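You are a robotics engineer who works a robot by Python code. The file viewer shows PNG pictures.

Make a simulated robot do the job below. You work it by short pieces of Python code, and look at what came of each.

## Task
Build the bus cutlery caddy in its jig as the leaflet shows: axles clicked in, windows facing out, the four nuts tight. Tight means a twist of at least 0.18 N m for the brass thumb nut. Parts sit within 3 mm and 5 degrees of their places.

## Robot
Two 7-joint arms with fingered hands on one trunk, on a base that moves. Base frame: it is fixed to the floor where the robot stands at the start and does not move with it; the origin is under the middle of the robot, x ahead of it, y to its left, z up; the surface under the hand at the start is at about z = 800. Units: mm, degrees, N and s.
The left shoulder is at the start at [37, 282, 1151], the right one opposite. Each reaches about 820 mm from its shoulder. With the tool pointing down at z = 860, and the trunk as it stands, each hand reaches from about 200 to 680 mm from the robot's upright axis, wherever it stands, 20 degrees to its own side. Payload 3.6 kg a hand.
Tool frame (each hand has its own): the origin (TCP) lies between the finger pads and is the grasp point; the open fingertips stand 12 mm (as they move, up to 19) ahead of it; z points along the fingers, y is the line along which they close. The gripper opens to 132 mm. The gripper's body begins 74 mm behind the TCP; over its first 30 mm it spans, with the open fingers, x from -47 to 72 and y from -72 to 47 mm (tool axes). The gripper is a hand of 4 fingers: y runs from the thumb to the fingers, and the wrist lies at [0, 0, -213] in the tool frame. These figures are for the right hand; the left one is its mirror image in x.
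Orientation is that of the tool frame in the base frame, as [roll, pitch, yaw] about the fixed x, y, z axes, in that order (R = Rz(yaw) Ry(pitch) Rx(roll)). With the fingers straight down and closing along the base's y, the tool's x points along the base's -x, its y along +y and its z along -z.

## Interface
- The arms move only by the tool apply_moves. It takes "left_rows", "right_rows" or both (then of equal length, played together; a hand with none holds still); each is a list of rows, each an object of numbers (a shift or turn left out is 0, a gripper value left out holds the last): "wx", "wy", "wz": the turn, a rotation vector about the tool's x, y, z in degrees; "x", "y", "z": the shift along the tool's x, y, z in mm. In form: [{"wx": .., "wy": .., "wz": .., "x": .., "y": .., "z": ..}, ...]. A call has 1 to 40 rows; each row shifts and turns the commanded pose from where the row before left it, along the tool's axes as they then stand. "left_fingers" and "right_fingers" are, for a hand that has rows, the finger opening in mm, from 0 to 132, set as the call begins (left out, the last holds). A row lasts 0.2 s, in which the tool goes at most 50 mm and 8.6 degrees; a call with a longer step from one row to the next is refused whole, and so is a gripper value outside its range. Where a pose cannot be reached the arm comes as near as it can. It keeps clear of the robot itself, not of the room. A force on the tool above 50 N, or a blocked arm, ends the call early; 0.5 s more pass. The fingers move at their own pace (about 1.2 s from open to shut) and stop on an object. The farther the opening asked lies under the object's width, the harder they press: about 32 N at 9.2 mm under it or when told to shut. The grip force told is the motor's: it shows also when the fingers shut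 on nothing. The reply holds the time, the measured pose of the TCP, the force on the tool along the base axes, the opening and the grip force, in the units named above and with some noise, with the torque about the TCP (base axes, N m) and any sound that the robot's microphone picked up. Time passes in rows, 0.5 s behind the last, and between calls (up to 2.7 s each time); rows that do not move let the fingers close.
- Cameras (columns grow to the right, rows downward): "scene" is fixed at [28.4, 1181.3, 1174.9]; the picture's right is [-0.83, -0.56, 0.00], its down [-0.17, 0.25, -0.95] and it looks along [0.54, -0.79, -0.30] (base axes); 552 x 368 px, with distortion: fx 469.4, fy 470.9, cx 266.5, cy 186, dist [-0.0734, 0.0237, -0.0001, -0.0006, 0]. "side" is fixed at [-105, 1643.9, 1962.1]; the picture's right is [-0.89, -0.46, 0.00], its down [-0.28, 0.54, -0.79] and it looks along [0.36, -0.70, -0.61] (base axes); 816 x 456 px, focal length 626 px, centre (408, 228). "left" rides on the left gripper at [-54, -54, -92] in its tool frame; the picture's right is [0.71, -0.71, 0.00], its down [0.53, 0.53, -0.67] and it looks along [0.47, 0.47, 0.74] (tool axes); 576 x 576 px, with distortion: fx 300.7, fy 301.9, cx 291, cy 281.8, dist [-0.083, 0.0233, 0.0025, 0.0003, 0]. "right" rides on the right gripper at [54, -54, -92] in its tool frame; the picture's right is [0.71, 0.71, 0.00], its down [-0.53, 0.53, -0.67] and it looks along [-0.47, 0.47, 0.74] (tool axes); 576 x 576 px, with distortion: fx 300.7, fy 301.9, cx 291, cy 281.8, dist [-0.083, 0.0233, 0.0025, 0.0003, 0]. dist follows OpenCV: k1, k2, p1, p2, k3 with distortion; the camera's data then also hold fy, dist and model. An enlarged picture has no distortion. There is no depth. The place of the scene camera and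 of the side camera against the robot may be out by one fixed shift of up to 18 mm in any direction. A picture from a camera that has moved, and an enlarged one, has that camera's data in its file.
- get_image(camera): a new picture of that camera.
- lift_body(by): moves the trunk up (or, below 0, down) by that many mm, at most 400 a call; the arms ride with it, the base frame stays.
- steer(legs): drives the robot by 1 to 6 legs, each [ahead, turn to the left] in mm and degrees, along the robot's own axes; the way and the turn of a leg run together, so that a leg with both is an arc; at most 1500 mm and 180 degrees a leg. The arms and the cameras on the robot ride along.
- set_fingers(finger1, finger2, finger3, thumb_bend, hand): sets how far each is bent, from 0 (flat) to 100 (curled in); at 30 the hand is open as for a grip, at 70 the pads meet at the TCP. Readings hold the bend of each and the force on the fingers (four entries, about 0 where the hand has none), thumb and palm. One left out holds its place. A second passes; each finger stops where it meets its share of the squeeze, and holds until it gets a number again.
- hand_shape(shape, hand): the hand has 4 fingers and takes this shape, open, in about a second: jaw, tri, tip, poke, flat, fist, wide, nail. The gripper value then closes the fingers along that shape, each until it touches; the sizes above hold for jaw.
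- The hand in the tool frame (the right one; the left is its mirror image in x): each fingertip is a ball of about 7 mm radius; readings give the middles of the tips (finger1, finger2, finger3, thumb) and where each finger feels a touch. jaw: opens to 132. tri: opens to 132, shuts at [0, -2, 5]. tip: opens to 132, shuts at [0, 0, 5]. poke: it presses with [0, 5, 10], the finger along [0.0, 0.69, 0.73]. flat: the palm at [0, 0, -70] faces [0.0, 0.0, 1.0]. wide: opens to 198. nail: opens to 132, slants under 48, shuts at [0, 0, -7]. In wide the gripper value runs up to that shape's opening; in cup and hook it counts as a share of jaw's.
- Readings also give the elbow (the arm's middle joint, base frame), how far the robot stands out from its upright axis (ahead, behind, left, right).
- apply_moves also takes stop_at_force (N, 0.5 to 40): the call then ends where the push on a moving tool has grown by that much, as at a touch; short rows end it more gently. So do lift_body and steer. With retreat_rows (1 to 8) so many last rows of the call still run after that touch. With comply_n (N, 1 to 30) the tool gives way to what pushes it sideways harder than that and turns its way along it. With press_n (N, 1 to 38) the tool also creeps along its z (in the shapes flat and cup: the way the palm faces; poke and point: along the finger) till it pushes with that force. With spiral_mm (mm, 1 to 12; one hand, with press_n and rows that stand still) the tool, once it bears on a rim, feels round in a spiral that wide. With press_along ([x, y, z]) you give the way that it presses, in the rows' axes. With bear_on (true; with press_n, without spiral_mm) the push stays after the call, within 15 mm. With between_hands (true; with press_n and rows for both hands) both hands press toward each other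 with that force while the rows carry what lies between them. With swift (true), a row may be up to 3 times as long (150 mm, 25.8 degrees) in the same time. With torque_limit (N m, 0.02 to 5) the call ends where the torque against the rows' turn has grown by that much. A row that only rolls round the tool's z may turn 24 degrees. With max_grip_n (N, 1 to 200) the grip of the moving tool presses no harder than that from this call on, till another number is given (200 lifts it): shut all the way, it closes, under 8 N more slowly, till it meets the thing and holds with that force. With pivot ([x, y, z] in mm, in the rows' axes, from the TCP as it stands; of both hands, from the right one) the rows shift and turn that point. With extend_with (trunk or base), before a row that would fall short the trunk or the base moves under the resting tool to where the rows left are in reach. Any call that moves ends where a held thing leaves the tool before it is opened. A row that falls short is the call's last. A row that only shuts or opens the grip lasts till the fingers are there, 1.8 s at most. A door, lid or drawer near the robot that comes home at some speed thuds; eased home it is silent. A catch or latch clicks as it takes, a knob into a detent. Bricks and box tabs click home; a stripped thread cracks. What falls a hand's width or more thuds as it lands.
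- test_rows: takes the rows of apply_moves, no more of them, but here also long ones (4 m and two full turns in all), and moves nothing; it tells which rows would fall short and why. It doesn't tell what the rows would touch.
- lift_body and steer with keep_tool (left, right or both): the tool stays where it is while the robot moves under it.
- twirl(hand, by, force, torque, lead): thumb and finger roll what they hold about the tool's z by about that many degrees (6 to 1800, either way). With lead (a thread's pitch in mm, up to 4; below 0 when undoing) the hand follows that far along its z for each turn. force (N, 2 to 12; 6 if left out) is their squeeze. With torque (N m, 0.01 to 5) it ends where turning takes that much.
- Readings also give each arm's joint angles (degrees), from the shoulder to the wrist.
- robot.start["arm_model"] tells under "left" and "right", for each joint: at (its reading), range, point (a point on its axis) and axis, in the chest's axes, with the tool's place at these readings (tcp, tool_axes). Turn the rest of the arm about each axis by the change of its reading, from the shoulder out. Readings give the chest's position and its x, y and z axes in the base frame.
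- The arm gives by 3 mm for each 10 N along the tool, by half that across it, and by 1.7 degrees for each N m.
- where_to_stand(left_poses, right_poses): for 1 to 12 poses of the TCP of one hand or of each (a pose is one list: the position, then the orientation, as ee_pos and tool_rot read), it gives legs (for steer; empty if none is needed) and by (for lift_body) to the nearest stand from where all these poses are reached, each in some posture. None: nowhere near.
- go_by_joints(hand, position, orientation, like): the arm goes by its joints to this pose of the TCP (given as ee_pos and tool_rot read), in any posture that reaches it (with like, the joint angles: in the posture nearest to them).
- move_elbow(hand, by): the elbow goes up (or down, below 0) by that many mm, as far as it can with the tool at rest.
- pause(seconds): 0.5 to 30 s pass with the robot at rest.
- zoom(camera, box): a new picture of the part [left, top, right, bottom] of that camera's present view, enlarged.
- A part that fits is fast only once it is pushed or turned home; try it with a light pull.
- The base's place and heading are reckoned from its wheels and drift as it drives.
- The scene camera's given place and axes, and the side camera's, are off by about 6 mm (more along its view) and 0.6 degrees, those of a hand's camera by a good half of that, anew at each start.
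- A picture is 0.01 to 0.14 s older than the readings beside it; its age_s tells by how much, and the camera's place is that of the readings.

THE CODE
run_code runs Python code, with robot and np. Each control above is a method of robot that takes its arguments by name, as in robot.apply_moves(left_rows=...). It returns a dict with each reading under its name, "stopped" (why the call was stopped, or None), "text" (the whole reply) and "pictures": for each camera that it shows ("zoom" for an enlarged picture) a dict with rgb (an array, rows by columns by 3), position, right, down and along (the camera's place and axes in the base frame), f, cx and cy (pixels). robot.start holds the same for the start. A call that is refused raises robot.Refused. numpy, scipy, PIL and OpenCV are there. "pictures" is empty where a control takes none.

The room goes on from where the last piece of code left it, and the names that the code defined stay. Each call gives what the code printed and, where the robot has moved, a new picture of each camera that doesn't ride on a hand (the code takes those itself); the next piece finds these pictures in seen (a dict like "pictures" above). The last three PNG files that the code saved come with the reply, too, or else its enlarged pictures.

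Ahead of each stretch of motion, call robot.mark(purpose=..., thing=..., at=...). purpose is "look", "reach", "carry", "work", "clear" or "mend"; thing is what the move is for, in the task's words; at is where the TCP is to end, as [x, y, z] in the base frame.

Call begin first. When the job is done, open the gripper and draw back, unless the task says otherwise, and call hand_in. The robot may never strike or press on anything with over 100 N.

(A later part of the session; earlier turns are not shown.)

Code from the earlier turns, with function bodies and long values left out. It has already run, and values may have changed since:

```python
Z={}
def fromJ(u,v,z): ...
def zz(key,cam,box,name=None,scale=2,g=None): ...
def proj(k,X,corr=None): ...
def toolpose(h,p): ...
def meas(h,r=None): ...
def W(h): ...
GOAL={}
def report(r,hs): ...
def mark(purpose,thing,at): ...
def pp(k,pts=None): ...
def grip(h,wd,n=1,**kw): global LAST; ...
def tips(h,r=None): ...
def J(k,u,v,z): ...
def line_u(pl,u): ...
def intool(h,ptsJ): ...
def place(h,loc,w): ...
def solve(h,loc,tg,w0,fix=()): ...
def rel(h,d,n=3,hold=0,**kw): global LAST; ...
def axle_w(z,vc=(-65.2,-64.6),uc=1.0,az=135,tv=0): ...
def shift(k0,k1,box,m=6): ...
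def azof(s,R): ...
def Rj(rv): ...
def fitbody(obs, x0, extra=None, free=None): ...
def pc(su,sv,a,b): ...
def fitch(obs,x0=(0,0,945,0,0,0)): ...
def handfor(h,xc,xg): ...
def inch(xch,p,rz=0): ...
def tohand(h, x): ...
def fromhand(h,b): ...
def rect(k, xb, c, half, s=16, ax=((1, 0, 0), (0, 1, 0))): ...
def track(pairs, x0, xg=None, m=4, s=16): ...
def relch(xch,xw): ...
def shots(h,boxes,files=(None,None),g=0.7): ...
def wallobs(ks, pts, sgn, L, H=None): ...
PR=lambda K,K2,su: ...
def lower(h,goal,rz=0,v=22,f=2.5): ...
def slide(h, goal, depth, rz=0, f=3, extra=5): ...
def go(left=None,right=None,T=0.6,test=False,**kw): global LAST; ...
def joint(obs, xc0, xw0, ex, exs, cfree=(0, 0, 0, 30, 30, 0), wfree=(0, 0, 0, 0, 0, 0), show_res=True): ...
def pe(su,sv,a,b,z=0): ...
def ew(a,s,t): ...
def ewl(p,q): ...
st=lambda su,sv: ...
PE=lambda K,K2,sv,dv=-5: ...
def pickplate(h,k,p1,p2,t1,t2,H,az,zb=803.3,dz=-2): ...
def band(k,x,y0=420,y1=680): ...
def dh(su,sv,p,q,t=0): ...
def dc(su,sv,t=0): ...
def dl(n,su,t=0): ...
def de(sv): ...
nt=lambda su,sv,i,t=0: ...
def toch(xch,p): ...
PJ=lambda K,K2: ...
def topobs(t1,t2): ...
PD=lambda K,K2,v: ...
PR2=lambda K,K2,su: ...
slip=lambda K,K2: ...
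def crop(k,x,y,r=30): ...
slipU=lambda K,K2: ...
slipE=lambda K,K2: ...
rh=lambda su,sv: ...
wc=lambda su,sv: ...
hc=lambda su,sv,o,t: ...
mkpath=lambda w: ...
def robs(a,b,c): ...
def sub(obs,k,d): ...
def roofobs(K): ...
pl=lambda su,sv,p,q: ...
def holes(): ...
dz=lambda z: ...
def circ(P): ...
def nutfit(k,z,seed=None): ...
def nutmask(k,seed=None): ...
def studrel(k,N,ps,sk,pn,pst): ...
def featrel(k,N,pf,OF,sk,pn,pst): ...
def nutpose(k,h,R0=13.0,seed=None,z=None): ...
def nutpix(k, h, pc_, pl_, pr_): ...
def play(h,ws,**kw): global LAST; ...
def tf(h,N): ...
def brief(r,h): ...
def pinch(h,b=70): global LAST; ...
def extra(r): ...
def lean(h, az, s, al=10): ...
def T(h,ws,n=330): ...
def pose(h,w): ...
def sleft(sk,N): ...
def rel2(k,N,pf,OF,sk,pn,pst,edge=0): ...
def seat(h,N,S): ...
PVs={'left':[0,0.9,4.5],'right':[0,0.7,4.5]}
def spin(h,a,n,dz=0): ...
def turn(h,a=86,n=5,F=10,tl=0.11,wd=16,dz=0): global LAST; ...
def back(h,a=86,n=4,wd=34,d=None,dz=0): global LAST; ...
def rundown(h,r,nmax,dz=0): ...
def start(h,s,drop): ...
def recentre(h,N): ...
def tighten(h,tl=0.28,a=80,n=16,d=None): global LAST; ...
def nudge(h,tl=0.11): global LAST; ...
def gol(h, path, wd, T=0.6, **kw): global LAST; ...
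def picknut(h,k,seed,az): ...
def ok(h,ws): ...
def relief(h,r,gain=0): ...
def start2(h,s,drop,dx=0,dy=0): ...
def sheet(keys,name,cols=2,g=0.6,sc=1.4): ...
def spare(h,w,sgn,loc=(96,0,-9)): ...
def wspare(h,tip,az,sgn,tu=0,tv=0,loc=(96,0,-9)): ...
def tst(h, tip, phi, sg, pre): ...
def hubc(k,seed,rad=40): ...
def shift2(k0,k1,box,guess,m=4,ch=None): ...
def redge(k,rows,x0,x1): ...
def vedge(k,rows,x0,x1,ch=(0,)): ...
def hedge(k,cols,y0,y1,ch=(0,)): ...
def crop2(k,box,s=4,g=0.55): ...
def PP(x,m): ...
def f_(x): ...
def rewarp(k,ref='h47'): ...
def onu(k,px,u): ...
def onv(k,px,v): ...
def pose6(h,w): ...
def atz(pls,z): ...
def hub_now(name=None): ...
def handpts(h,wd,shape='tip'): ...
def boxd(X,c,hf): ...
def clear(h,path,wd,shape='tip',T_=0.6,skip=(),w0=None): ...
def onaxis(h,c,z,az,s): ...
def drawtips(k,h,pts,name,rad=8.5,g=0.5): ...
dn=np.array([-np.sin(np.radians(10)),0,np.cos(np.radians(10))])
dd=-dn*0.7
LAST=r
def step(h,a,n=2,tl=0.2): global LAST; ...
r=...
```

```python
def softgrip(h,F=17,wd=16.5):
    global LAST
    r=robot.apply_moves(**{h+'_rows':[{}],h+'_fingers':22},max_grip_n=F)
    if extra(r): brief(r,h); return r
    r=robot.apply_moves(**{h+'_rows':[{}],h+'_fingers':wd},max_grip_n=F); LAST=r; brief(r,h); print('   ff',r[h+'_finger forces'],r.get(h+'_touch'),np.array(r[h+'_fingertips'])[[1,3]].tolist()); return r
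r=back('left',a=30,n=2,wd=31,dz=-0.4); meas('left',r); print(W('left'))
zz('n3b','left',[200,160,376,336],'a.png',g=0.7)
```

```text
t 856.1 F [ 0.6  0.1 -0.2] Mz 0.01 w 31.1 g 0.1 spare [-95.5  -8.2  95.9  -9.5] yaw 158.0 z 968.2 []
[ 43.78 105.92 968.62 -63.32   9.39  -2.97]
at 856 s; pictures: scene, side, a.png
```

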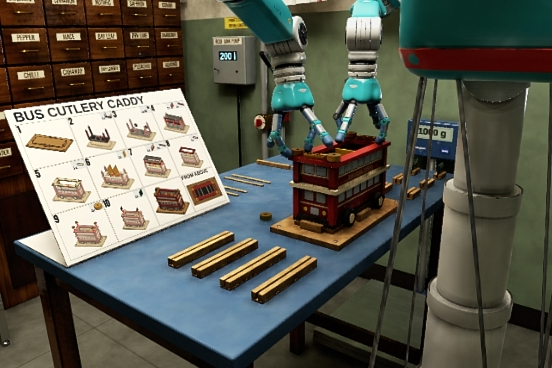

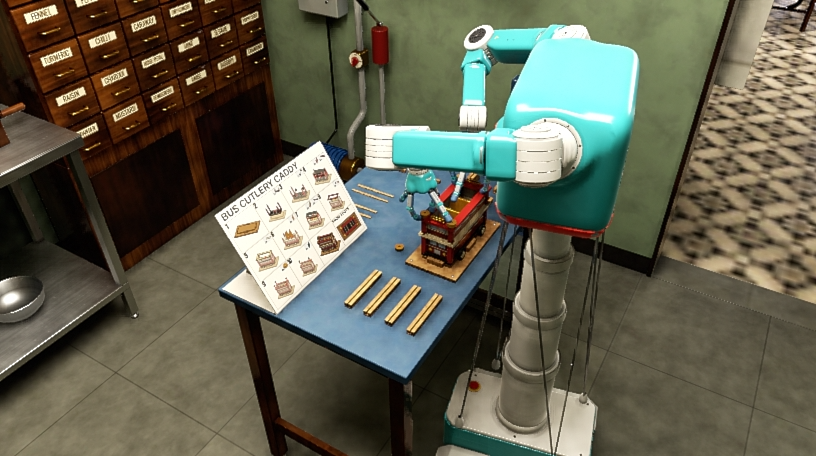

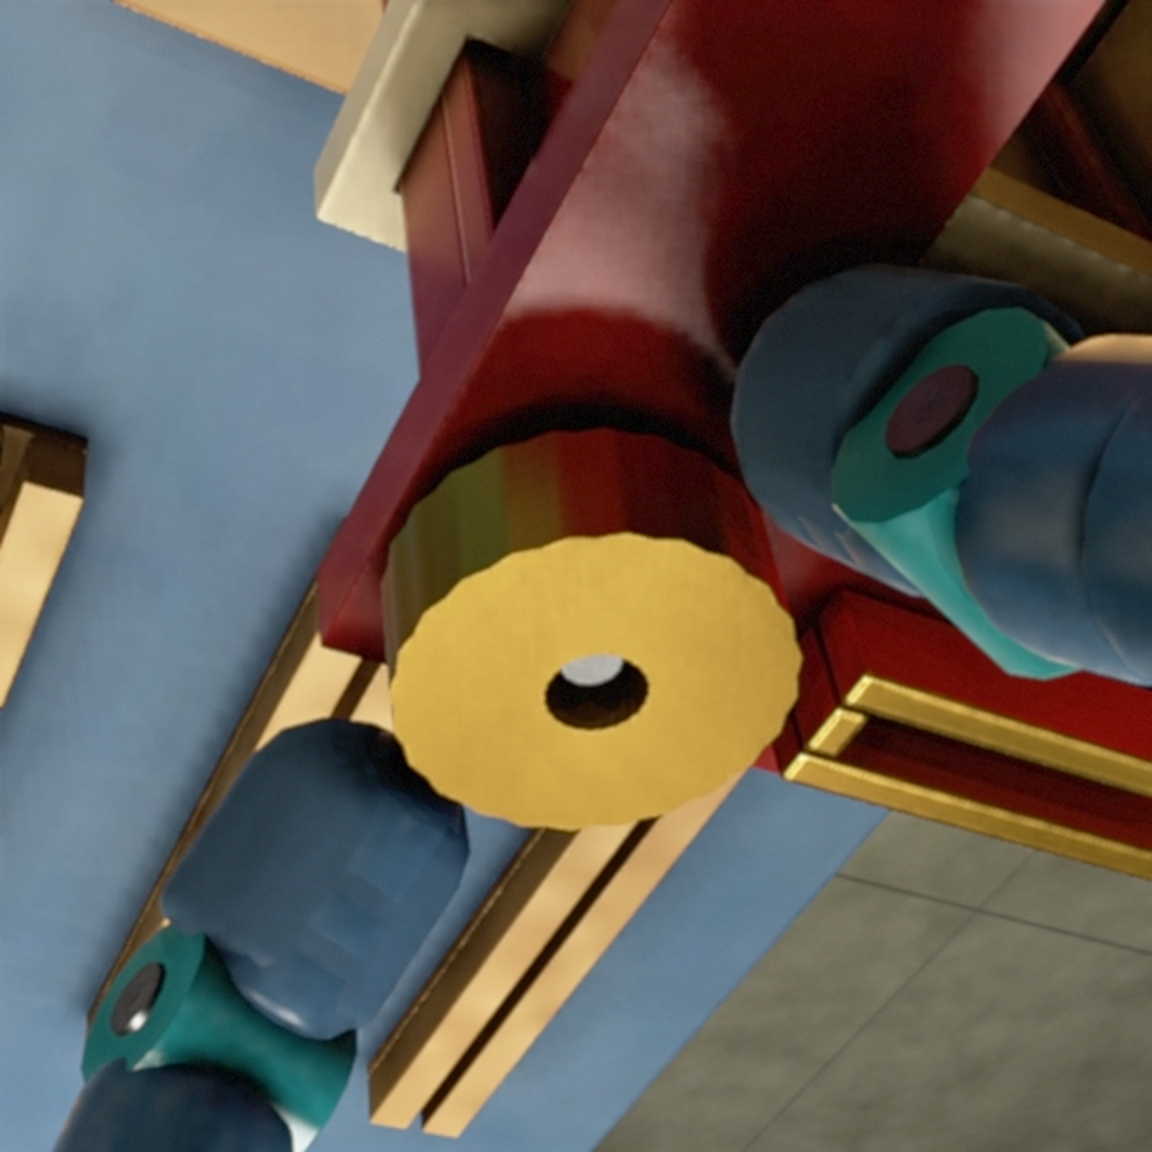

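```python
print(W('left'),W('right'))
zz('c1','left',[200,160,376,336])
zz('c2','scene',[270,100,420,200])
```

```text
[ 43.78 105.92 968.62 -63.32   9.39  -2.97] [ -1.26 -70.94 969.15 315.25   0.14   0.01]
at 856 s; pictures: 1439_zoom.png, 1440_zoom.png
```

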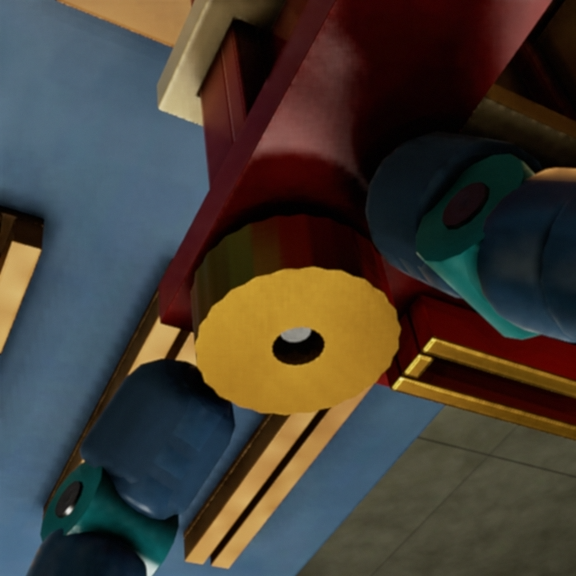

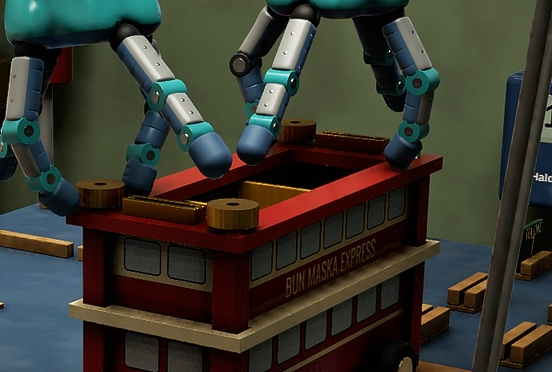

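```python
w=W('left'); mark('work','far front brass thumb nut',w)
r=robot.apply_moves(left_rows=[{'x':float(dn[0]*0.8),'z':float(dn[2]*0.8)}]); brief(r,'left')
r=softgrip('left')
meas('left',r); print(W('left'))
zz('c3','left',[200,160,376,336]);
```

```text
t 856.7 F [-0.2 -0.3  1.1] Mz -0.01 w 31.3 g 0.1 spare [-96.3  -9.2  95.9  -9.5] yaw 157.8 z 967.9 []
t 858.5 F [-0.5 -0.6 -0.8] Mz 0.09 w 24.4 g 17.0 spare [-79.3   2.5  85.4  -0.9] yaw 157.9 z 965.5 []
   ff [0.0, 12.9, 0.1, 0.0, 13.2, 0.1] [None, [-1.0, 12.6, 3.6], None, [1.4, -13.2, 4.5]] [[-0.1, 13.4, 3.0], [0.2, -15.3, 2.9]]
[ 44.38 105.43 967.84 -63.43   9.43  -2.84]
at 858 s; pictures: scene, side, 1445_zoom.png
```

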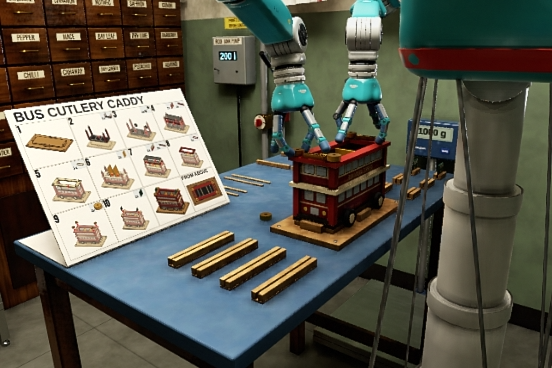

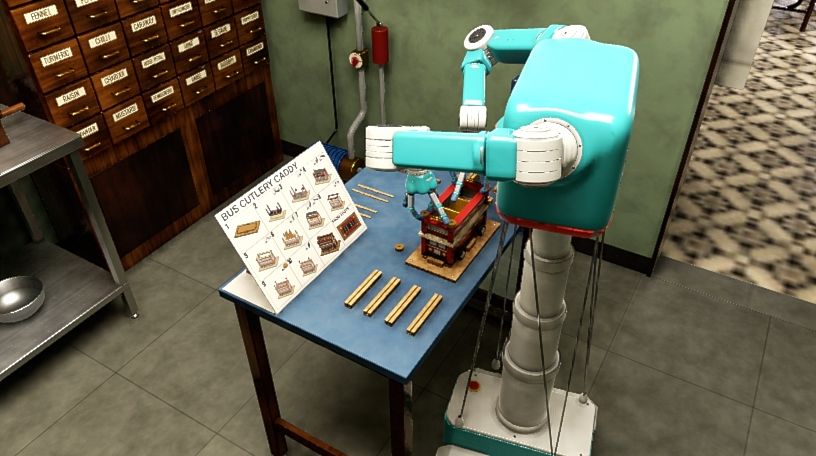

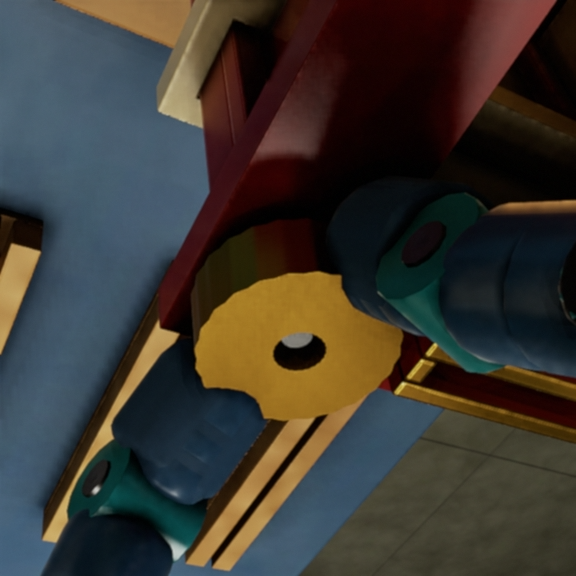

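```python
r=step('left',10,2,0.2)
meas('left',r); print(W('left'))
zz('c4','left',[200,160,376,336]);
```

```text
t 859.4 F [ 0.6 -1.  -0.8] Mz 0.04 w 24.5 g 16.8 spare [-76.    3.6  85.4  -0.9] yaw 148.0 z 965.5 []
   M [-0.02, -0.03, 0.04] ff [0.0, 13.3, 0.0, 0.0, 14.1, 0.1] [None, [-1.2, 12.8, 2.8], None, [1.1, -12.5, 3.8]] [[-0.1, 13.4, 3.0], [0.2, -15.3, 2.9]]
[ 44.51 104.7  967.02 -73.26   8.9   -4.44]
at 859 s; pictures: scene, side, 1449_zoom.png
```

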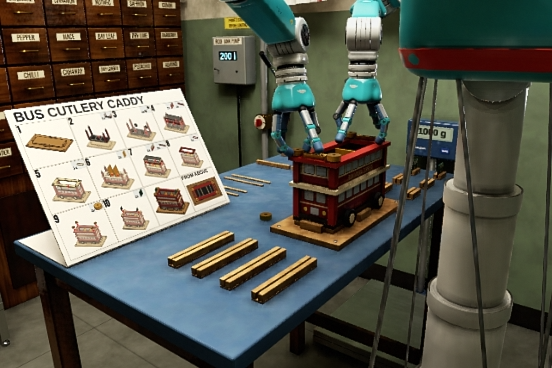

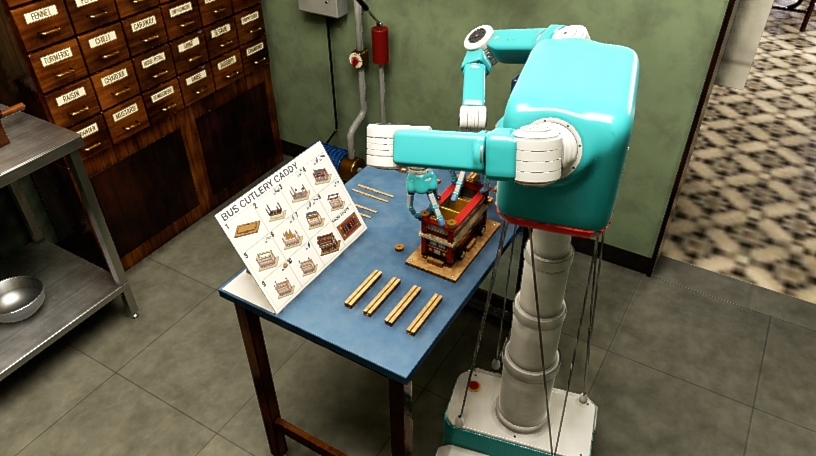

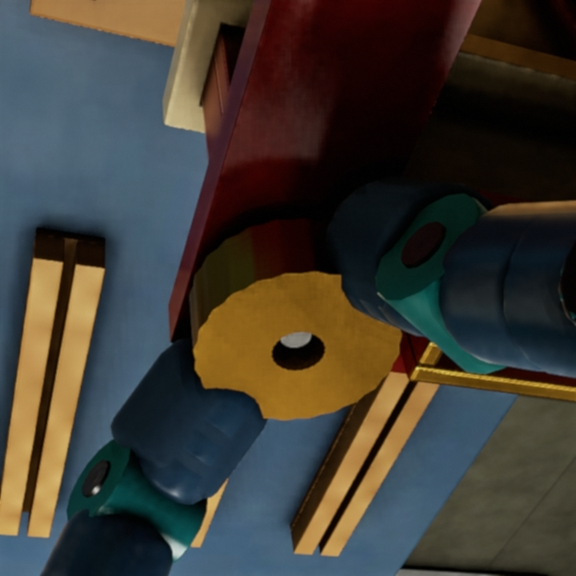

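```python
r=step('left',20,4,0.2)
meas('left',r); print(W('left'))
zz('c5','left',[200,160,376,336]);
```

```text
t 860.8 F [-1.  -0.1  0.3] Mz 0.06 w 24.5 g 17.1 spare [-76.    3.6  85.4  -0.9] yaw 128.1 z 966.7 []
   M [0.02, -0.01, 0.06] ff [0.0, 14.8, 0.0, 0.0, 14.0, 0.1] [None, [-1.5, 12.0, 2.8], None, [0.1, -12.9, 3.5]] [[0.1, 14.4, 2.9], [0.2, -15.3, 2.9]]
[ 43.14 104.93 965.99 -93.     6.78  -7.3 ]
at 861 s; pictures: scene, side, 1453_zoom.png
```

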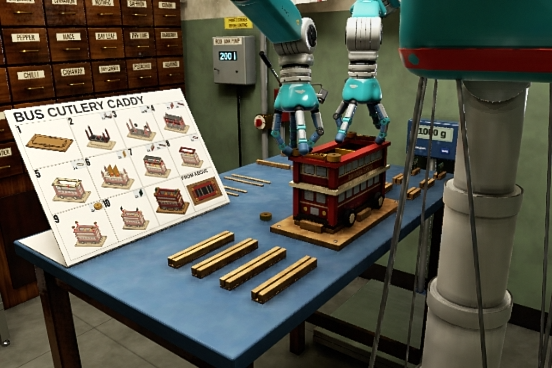

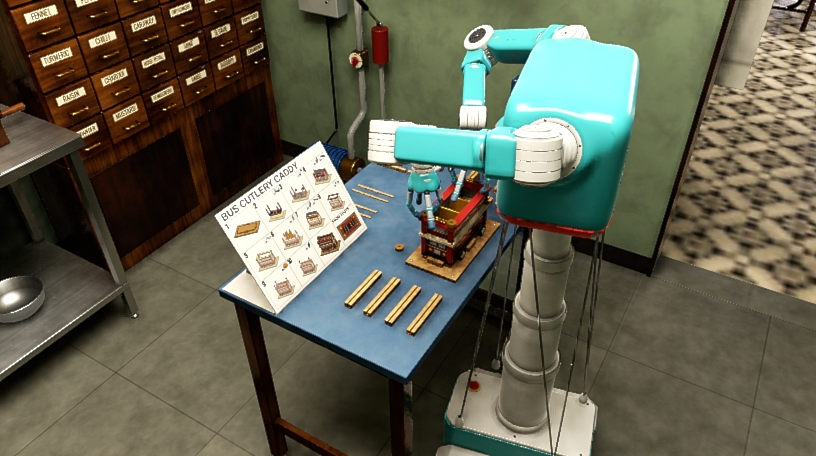

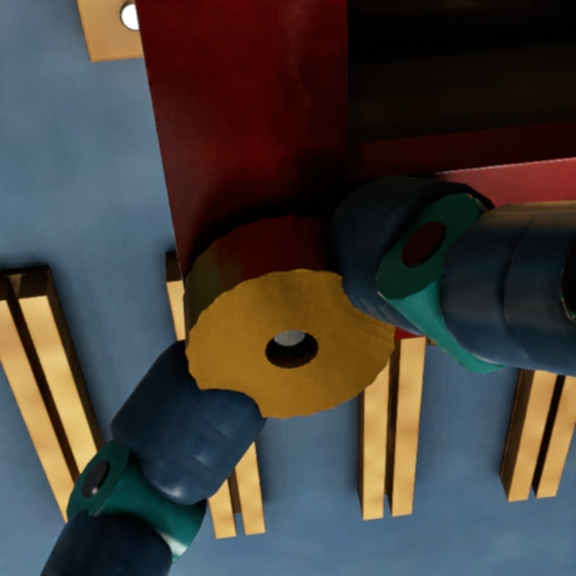

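```python
def edgeph(k,z=966.5,seed=None):
    c=nutmask(k,seed)
    P=np.array([J(k,*p,z) for p in c[0]]); x,e=circ(P)
    d=P[:,:2]-x[:2]; a=np.arctan2(d[:,1],d[:,0]); rr=np.hypot(*d.T)-x[2]
    ok_=np.abs(rr)<0.35
    out=[]
    for m in range(10,40):
        zc=(rr[ok_]*np.exp(1j*m*a[ok_])).mean(); out.append((abs(zc),m,np.degrees(np.angle(zc))/m))
    out.sort(reverse=True); print(k,np.round(x,2),[(round(float(o[0]),3),o[1],round(float(o[2]),1)) for o in out[:3]])
for k in ['c1','c3','c4','c5']:
    try: edgeph(k)
    except Exception as e: print(k,e)
```

```text
c1 'NoneType' object is not subscriptable
c3 'NoneType' object is not subscriptable
c4 'NoneType' object is not subscriptable
c5 'NoneType' object is not subscriptable
at 861 s; pictures: none, as the robot has not moved
```

```python
for k in ['c1','c3','c4','c5']:
    edgeph(k,seed=(600,780))
```

```text
c1 [ 92.53 139.17  59.91] [(0.081, 30, 6.0), (0.081, 29, -0.0), (0.079, 28, 6.4)]
c3 [ 93.32 137.55  59.88] [(0.08, 26, 6.9), (0.08, 25, -0.1), (0.08, 27, -0.0)]
c4 [ 48.4  124.07  26.16] [(0.048, 26, 6.6), (0.045, 25, -0.7), (0.042, 27, 0.3)]
c5 [ 43.05 106.62  14.55] [(0.071, 11, 4.4), (0.071, 12, -0.2), (0.056, 37, 2.3)]
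at 861 s; pictures: none, as the robot has not moved
```

```python
from scipy.ndimage import map_coordinates
def rim(k,hole,z=966.5):
    im=Z[k]['rgb'].astype(float); s=im[...,1]-im[...,2]
    c=J(k,*hole,z)
    A=np.radians(np.arange(0,360,1.)); rs=np.arange(11.5,15,0.02)
    out=[]
    for a in A:
        px=np.array([proj(k,np.array([c[0]+r*np.cos(a),c[1]+r*np.sin(a),z])) for r in (rs[0],rs[-1])]).reshape(2,2)
        t=np.linspace(0,1,len(rs))[:,None]; p=(px[0]*(1-t)+px[1]*t-0.5)/2
        v=map_coordinates(s,[p[:,1],p[:,0]],order=1); hi=v[:15].mean(); lo=v[-15:].mean()
        if hi-lo<25: out.append(np.nan); continue
        i=np.argmax(v<(hi+lo)/2); out.append(rs[i])
    rr=np.array(out); g=np.isfinite(rr)
    X=np.c_[np.ones(360),np.cos(A),np.sin(A),np.cos(2*A),np.sin(2*A)]
    for _ in range(4):
        b=np.linalg.lstsq(X[g],rr[g],rcond=None)[0]; e=rr-X@b; g=np.isfinite(rr)&(np.abs(np.nan_to_num(e,nan=9))<max(0.25,2*np.nanstd(e[g])))
    o=[]
    for m in range(10,40):
        zc=(e[g]*np.exp(1j*m*A[g])).mean(); o.append((abs(zc),m,np.degrees(np.angle(zc))/m))
    o.sort(reverse=True); print(k,g.sum(),b.round(2),[(round(float(x[0]),3),x[1],round(float(x[2]),1)) for x in o[:3]])
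for k,hp in (('c1',(597,691)),('c3',(599,701)),('c4',(597,701)),('c5',(583,698))): rim(k,hp)
```

```text
numpy/lib/_nanfunctions_impl.py:2015: RuntimeWarning: Degrees of freedom <= 0 for slice.
  var = nanvar(a, axis=axis, dtype=dtype, out=out, ddof=ddof,
code326:20: RuntimeWarning: Mean of empty slice.
  zc=(e[g]*np.exp(1j*m*A[g])).mean(); o.append((abs(zc),m,np.degrees(np.angle(zc))/m))
c1 0 [0. 0. 0. 0. 0.] [(nan, 10, nan), (nan, 11, nan), (nan, 12, nan)]
c3 0 [0. 0. 0. 0. 0.] [(nan, 10, nan), (nan, 11, nan), (nan, 12, nan)]
c4 0 [0. 0. 0. 0. 0.] [(nan, 10, nan), (nan, 11, nan), (nan, 12, nan)]
c5 0 [0. 0. 0. 0. 0.] [(nan, 10, nan), (nan, 11, nan), (nan, 12, nan)]
at 861 s; pictures: none, as the robot has not moved
```

```python
def rim(k,hole,z=966.5,r0=11.0,r1=15.5):
    im=Z[k]['rgb'].astype(float); s=im[...,1]-im[...,2]
    c=J(k,*hole,z)
    A=np.radians(np.arange(0,360,1.)); rs=np.arange(r0,r1,0.02)
    out=[]
    for a in A:
        px=np.array([proj(k,fromJ(c[0]+r*np.cos(a),c[1]+r*np.sin(a),z)) for r in (rs[0],rs[-1])]).reshape(2,2)
        t=np.linspace(0,1,len(rs))[:,None]; p=(px[0]*(1-t)+px[1]*t-0.5)/2
        v=map_coordinates(s,[p[:,1],p[:,0]],order=1); hi=v[:15].mean(); lo=v[-15:].mean()
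        if hi-lo<25: out.append(np.nan); continue
        i=np.argmax(v<(hi+lo)/2); out.append(rs[i])
    rr=np.array(out); g=np.isfinite(rr)
    X=np.c_[np.ones(360),np.cos(A),np.sin(A),np.cos(2*A),np.sin(2*A)]
    for _ in range(6):
        b=np.linalg.lstsq(X[g],rr[g],rcond=None)[0]; e=rr-X@b; g=np.isfinite(rr)&(np.abs(np.nan_to_num(e,nan=9))<max(0.25,1.5*np.nanstd(e[g])))
    o=[]
    for m in range(10,40):
        zc=(e[g]*np.exp(1j*m*A[g])).mean(); o.append((abs(zc),m,np.degrees(np.angle(zc))/m))
    o.sort(reverse=True); print(k,g.sum(),c.round(2),b.round(2),[(round(float(x[0]),3),x[1],round(float(x[2]),1)) for x in o[:3]])
for k,hp in (('c1',(597,691)),('c3',(599,701)),('c4',(597,701)),('c5',(583,698))): rim(k,hp)
```

```text
c1 311 [ 42.77 107.35 966.5 ] [13.21 -0.04  0.2   0.01  0.02] [(0.057, 24, 4.4), (0.021, 23, 7.7), (0.01, 32, 3.8)]
c3 215 [ 43.26 106.98 966.5 ] [13.33 -0.11  0.24  0.02  0.01] [(0.049, 24, 2.8), (0.027, 23, 4.9), (0.02, 20, -1.4)]
c4 236 [ 44.14 105.66 966.5 ] [13.18 -0.02  0.18  0.04  0.03] [(0.054, 24, -6.4), (0.02, 26, 5.1), (0.02, 22, -3.5)]
c5 206 [ 44.06 104.47 966.5 ] [13.    0.03  0.06  0.05  0.02] [(0.053, 24, 7.4), (0.021, 28, 6.3), (0.021, 22, -1.5)]
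at 861 s; pictures: none, as the robot has not moved
```

```python
r=back('left',a=30,n=2,wd=31)
meas('left',r); print(W('left'))
zz('c6','left',[200,160,376,336]); rim('c6',(597,701))
```

```text
t 862.5 F [ 0.6 -0.6  0.3] Mz -0.02 w 29.8 g 0.0 spare [-78.7   1.8  86.4  -0.9] yaw 158.0 z 967.8 []
[ 44.36 105.32 967.43 -63.43   9.54  -3.08]
c6 317 [ 43.6  106.53 966.5 ] [13.21 -0.2  -0.22 -0.01  0.02] [(0.055, 24, 7.4), (0.014, 25, 3.0), (0.013, 23, 6.2)]
at 863 s; pictures: scene, side, 1457_zoom.png
```

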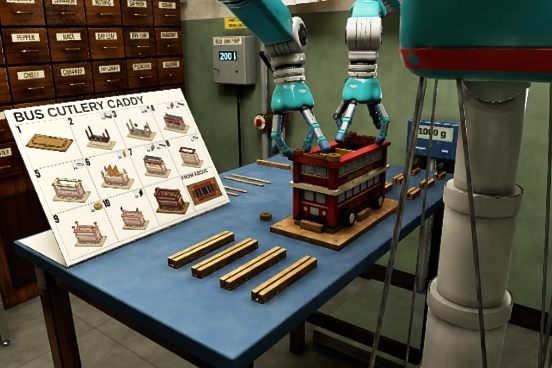

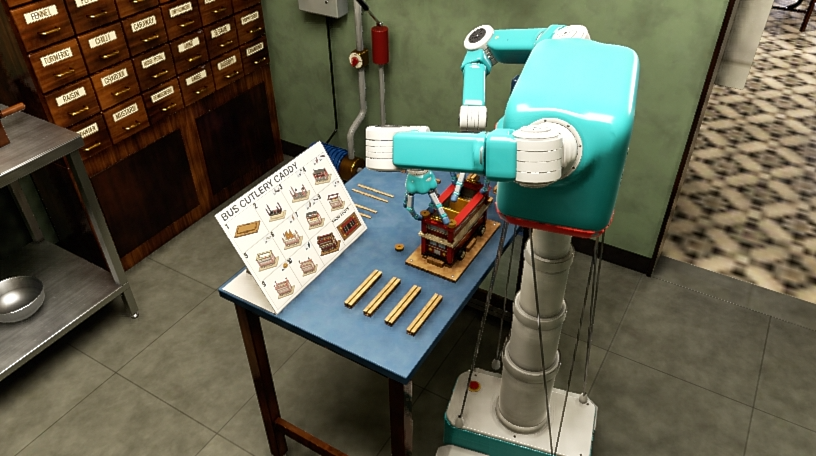

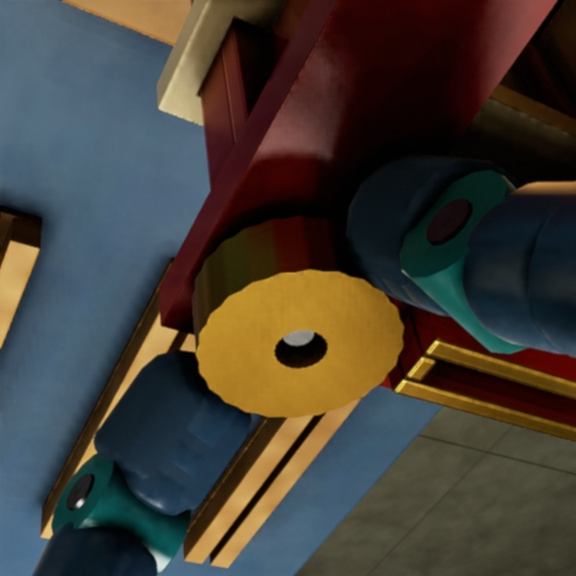

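```python
r=softgrip('left')
if not extra(r) and abs(r['left_contact_force'][2])<4 and r['left_grip_width']>23:
    r=step('left',10,2,0.2)
meas('left',r); print(W('left'))
zz('c7','left',[200,160,376,336]); rim('c7',(597,701))
```

```text
t 864.3 F [ 0.5 -1.3  0.6] Mz -0.06 w 25.5 g 16.9 spare [-81.9   0.7  75.2   3.5] yaw 157.6 z 967.6 []
   ff [0.0, 13.4, 0.1, 0.1, 13.4, 0.0] [None, [1.1, 12.6, 4.3], None, [-1.1, -13.0, 3.6]] [[-0.3, 16.0, 2.7], [0.2, -16.5, 3.9]]
t 865.3 F [ 0.5 -0.5  0. ] Mz 0.14 w 25.4 g 17.3 spare [-76.3   4.4  75.2   3.5] yaw 148.2 z 967.8 []
   M [-0.02, 0.01, 0.14] ff [0.0, 12.7, 0.1, 0.1, 13.0, 0.0] [None, [0.1, 11.9, 4.0], None, [0.3, -12.7, 3.3]] [[-0.3, 16.0, 2.7], [0.2, -16.5, 3.9]]
[ 43.51 104.89 967.22 -73.08   8.83  -4.15]
c7 257 [ 43.06 105.97 966.5 ] [13.17  0.2   0.19  0.02  0.03] [(0.056, 24, 7.3), (0.023, 25, -5.7), (0.015, 20, 4.1)]
at 865 s; pictures: scene, side, 1463_zoom.png
```

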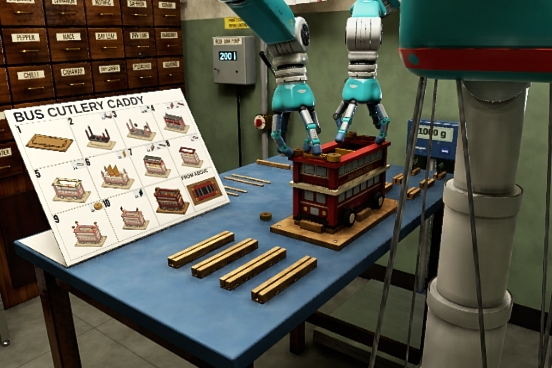

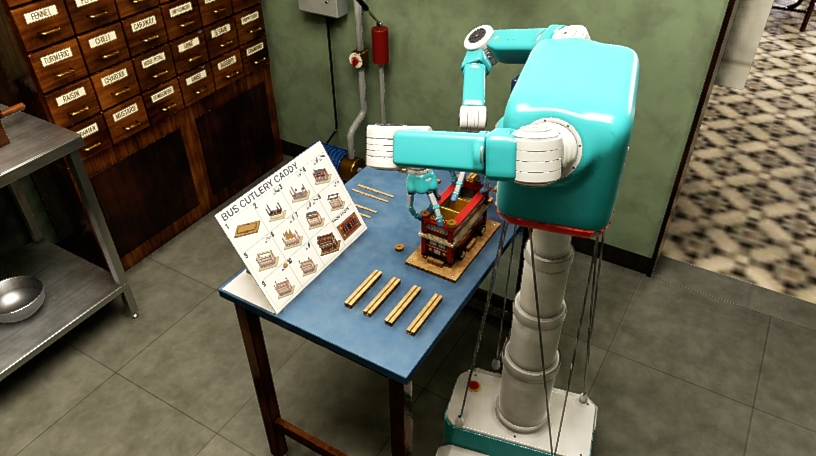

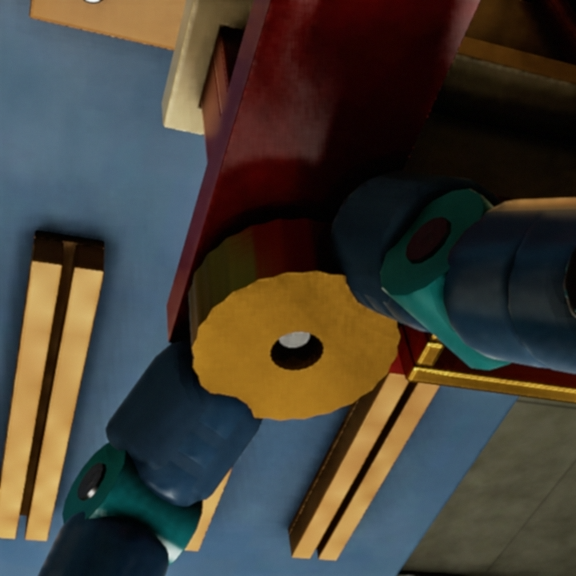

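```python
h='left'
r=robot.apply_moves(left_rows=[{'x':float(dn[0]*1.2),'z':float(dn[2]*1.2)},{},{}],left_fingers=16.5,max_grip_n=22); LAST=r; brief(r,h); print('   ff',r[h+'_finger forces'],r.get(h+'_touch'),np.array(r[h+'_fingertips'])[[1,3]].tolist())
meas('left',r); print(W('left'))
zz('c8','left',[200,160,376,336]); rim('c8',(597,710))
```

```text
t 866.0 F [-0.6  0.1  1.8] Mz 0.11 w 25.4 g 22.3 spare [-76.3   4.4  75.2   3.5] yaw 148.2 z 967.3 []
   ff [0.0, 19.0, 0.0, 0.0, 19.0, 0.0] [None, [0.0, 12.4, 2.5], None, [0.9, -11.5, 2.5]] [[-0.3, 16.0, 2.7], [-0.3, -15.0, 2.6]]
[ 45.3  105.24 965.89 -73.06   8.88  -4.23]
c8 253 [ 45.19 105.82 966.5 ] [13.04  0.23  0.19  0.02  0.02] [(0.056, 24, 7.1), (0.027, 25, -6.2), (0.017, 20, 4.8)]
at 866 s; pictures: scene, side, 1467_zoom.png
```

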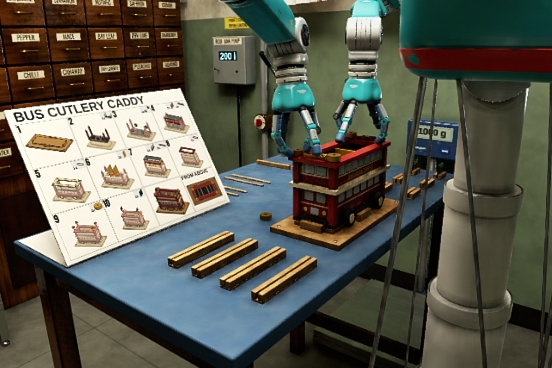

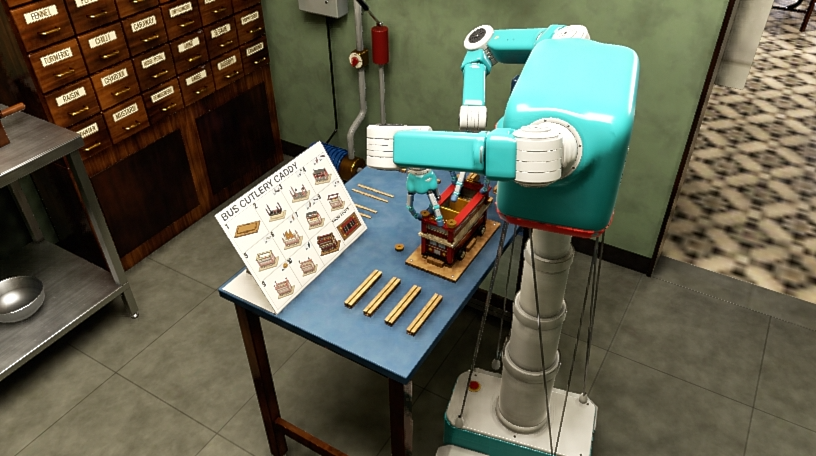

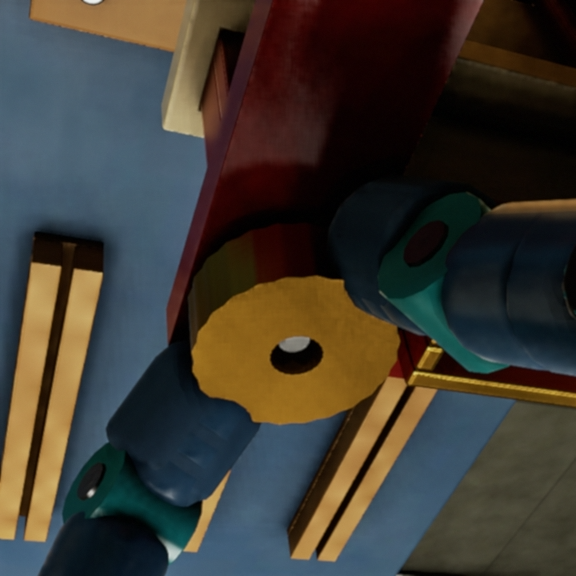

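```python
r=step('left',8,2,0.16)
meas('left',r); print(W('left'))
zz('c9','left',[200,160,376,336]); rim('c9',(592,708))
```

```text
t 866.9 F [1.1 0.1 1.2] Mz 0.09 w 25.3 g 22.3 spare [-76.3   4.4  75.2   3.5] yaw 140.2 z 966.0 []
   M [0.01, -0.02, 0.09] ff [0.1, 18.0, 0.0, 0.0, 17.8, 0.1] [None, [-0.6, 12.3, 2.8], None, [0.7, -11.6, 1.9]] [[-0.5, 13.4, 2.6], [-0.3, -13.6, 1.8]]
[ 43.04 104.53 966.34 -81.11   7.74  -5.54]
c9 220 [ 43.22 105.41 966.5 ] [13.18  0.09  0.78  0.01  0.05] [(0.047, 23, -6.2), (0.031, 25, 6.9), (0.025, 24, 5.7)]
at 867 s; pictures: scene, side, 1471_zoom.png
```

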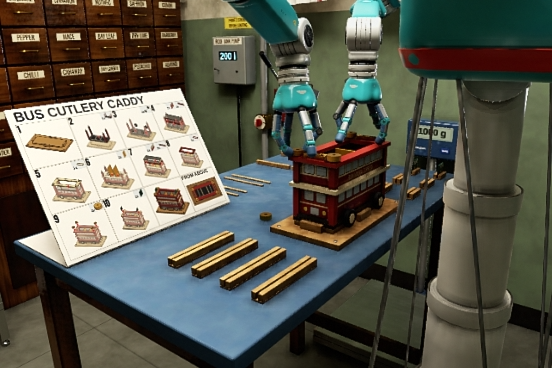

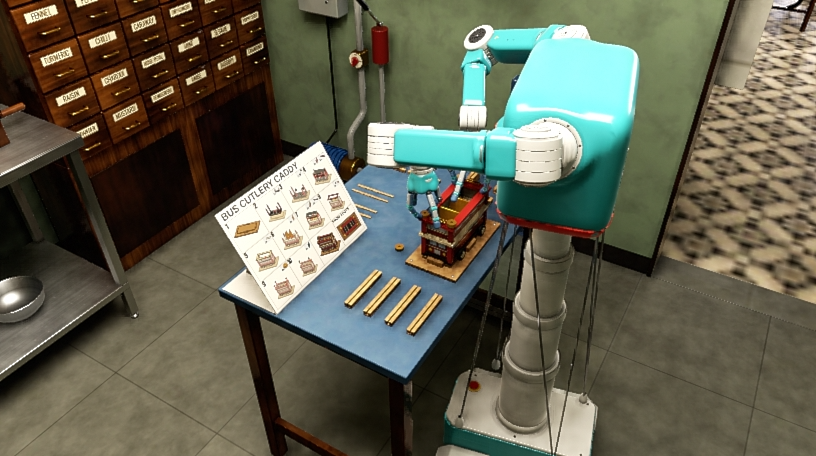

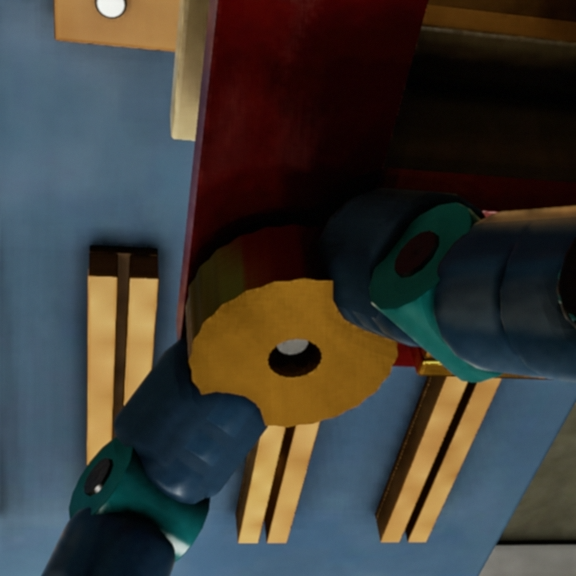

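```python
def rim2(k,hole,z=966.5,r0=11.3,r1=15.0,verbose=True):
    im=Z[k]['rgb'].astype(float); s=im[...,1]-im[...,2]
    c=J(k,*hole,z)
    A=np.radians(np.arange(0,360,1.)); rs=np.arange(r0,r1,0.02)
    for it in range(3):
        out=[]
        for a in A:
            px=np.array([proj(k,fromJ(c[0]+r*np.cos(a),c[1]+r*np.sin(a),z)) for r in (rs[0],rs[-1])]).reshape(2,2)
            t=np.linspace(0,1,len(rs))[:,None]; p=(px[0]*(1-t)+px[1]*t-0.5)/2
            v=map_coordinates(s,[p[:,1],p[:,0]],order=1); hi=v[:15].mean(); lo=v[-15:].mean()
            if hi-lo<25: out.append(np.nan); continue
            i=np.argmax(v<(hi+lo)/2); out.append(rs[i])
        rr=np.array(out); g=np.isfinite(rr)
        X=np.c_[np.ones(360),np.cos(A),np.sin(A),np.cos(2*A),np.sin(2*A)]
        for _ in range(6):
            b=np.linalg.lstsq(X[g],rr[g],rcond=None)[0]; e=rr-X@b; g=np.isfinite(rr)&(np.abs(np.nan_to_num(e,nan=9))<max(0.25,1.5*np.nanstd(e[g])))
        c=c+np.array([b[1],b[2],0])
    zc=(e[g]*np.exp(24j*A[g])).mean(); ph=np.degrees(np.angle(zc))/24
    cz=Z[k]['position'][2]; zt=cz-(cz-z)*13.15/b[0]
    # nut top centre in the tool frame
    pc=proj(k,fromJ(*c)); N=J(k,*pc,zt); hh=Z[k]['cam']; P,R=toolpose(hh,Z[k]); t=R.T@(fromJ(*N)-P)
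    if verbose: print(k,g.sum(),'amp %.3f phase %.1f'%(abs(zc),ph),'centre px',pc.round(1),'top in tool',t.round(2))
    return ph,t
for k,hp in (('c1',(597,691)),('c3',(599,701)),('c4',(597,701)),('c5',(583,698)),('c6',(597,701)),('c7',(597,701)),('c8',(597,710)),('c9',(588,712))): rim2(k,hp)
from PIL import Image
ims=[Image.fromarray(np.clip(255*(Z[k]['rgb'][200:450,150:450]/255.)**0.7,0,255).astype(np.uint8)).resize((600,500),Image.BICUBIC) for k in ('c6','c7','c8','c9')]
S_=Image.new('RGB',(1200,1000))
for i,m in enumerate(ims): S_.paste(m,((i%2)*600,(i//2)*500))
S_.save('cmp.png')
```

```text
c1 316 amp 0.059 phase 4.4 centre px [596.2 693.1] top in tool [0.83 0.89 1.86]
c3 217 amp 0.053 phase 2.5 centre px [598.9 703.8] top in tool [0.75 0.57 0.42]
c4 238 amp 0.061 phase -6.5 centre px [596.5 702.9] top in tool [0.62 0.65 0.48]
c5 206 amp 0.053 phase 7.3 centre px [582.8 698.6] top in tool [-0.28  0.97  0.4 ]
c6 320 amp 0.059 phase -7.4 centre px [601.5 699.4] top in tool [0.77 0.35 0.69]
c7 263 amp 0.056 phase 7.4 centre px [593.3 702.6] top in tool [0.57 0.89 0.68]
c8 257 amp 0.061 phase 7.1 centre px [592.7 711.5] top in tool [0.76 1.12 0.14]
c9 220 amp 0.051 phase 4.7 centre px [588.7 716.6] top in tool [ 0.62  1.35 -0.28]
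at 867 s; pictures: cmp.png
```

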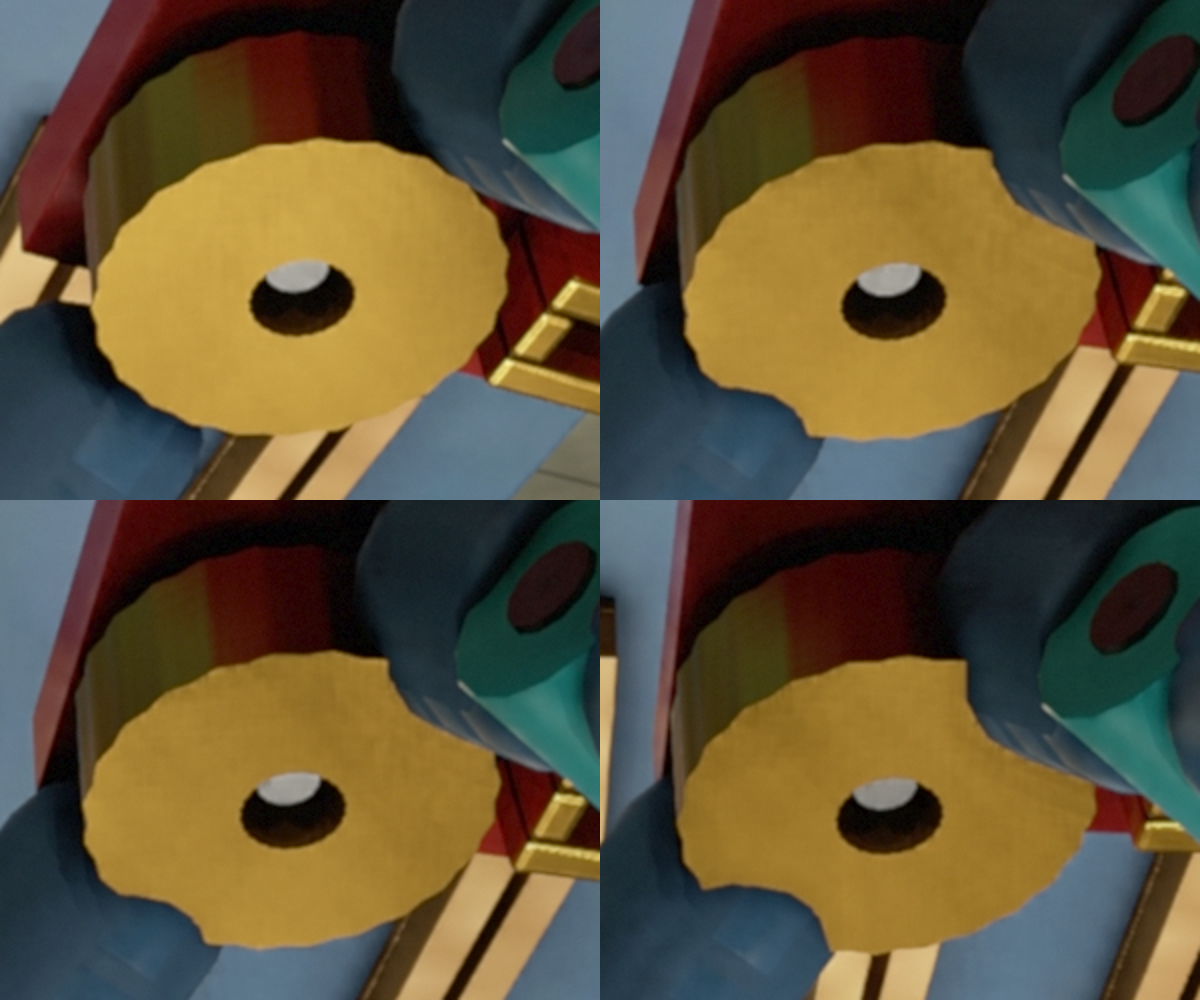

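```python
r=step('left',16,10,0.13)
meas('left',r); print(W('left'))
zz('c10','left',[200,160,376,336]); rim2('c10',(588,712))
```

```text
t 869.3 F [-0.6  1.8  1.7] Mz 0.18 w 24.6 g 22.2 spare [-74.5   3.5  75.2   3.5] yaw 132.4 z 966.2 ['stopped in row 6 (left hand): the torque grew by the amount asked; the commanded pose is now the measured one']
   M [0.0, 0.03, 0.18] ff [0.1, 18.4, 0.1, 0.1, 17.3, 0.0] [None, [0.1, 12.1, 2.5], None, [0.1, -12.1, 2.8]] [[-0.5, 13.4, 2.6], [-0.1, -14.3, 2.8]]
[ 43.93 104.03 966.12 -88.82   7.13  -6.67]
c10 194 amp 0.058 phase 0.9 centre px [591.6 715.9] top in tool [ 0.8   1.27 -0.12]
at 869 s; pictures: scene, side, 1475_zoom.png
```

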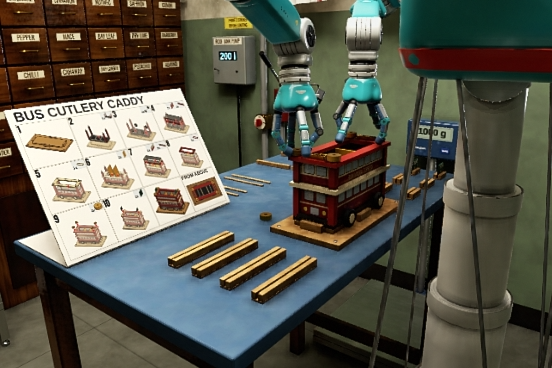

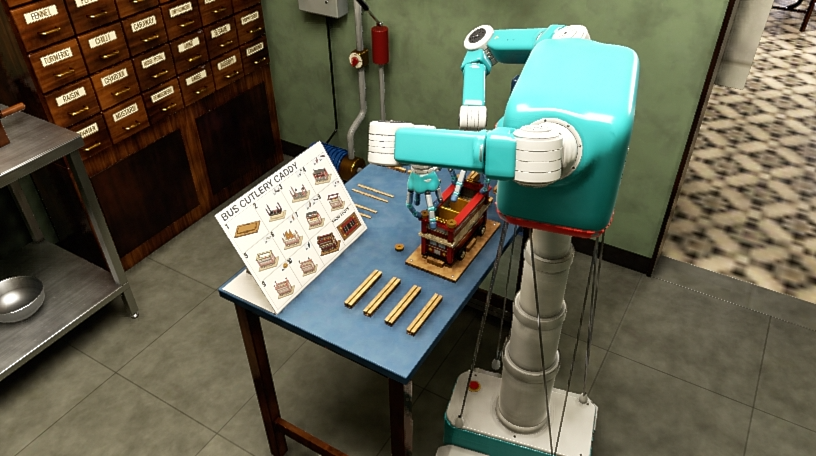

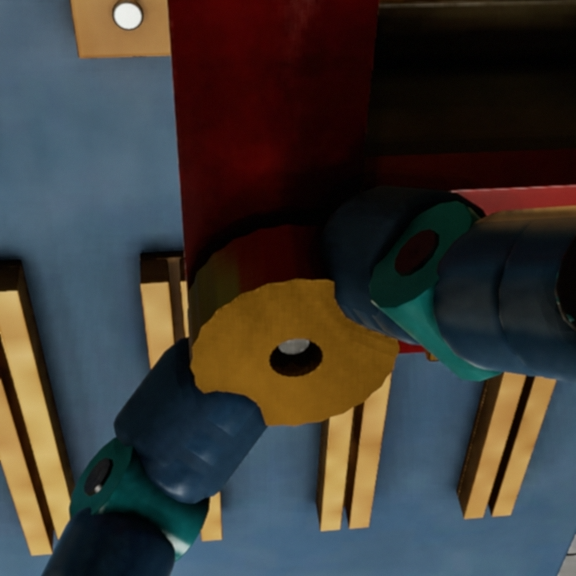

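```python
r=step('left',6,4,0.08)
meas('left',r); print(W('left'))
zz('c11','left',[200,160,376,336]); rim2('c11',(588,712))
```

```text
t 871.8 F [-0.4  1.7 -0.6] Mz 0.23 w 24.6 g 21.7 spare [-74.5   3.5  75.2   3.5] yaw 126.2 z 966.4 []
   M [0.02, 0.03, 0.23] ff [0.0, 19.1, 0.1, 0.1, 18.0, 0.1] [None, [-0.1, 12.3, 3.1], None, [-0.2, -11.7, 2.2]] [[-0.5, 13.4, 2.6], [-0.1, -14.3, 2.8]]
[ 42.92 103.71 966.25 -94.98   6.74  -7.34]
c11 200 amp 0.052 phase -2.7 centre px [592.  714.3] top in tool [0.88 1.31 0.16]
at 872 s; pictures: scene, side, 1479_zoom.png
```

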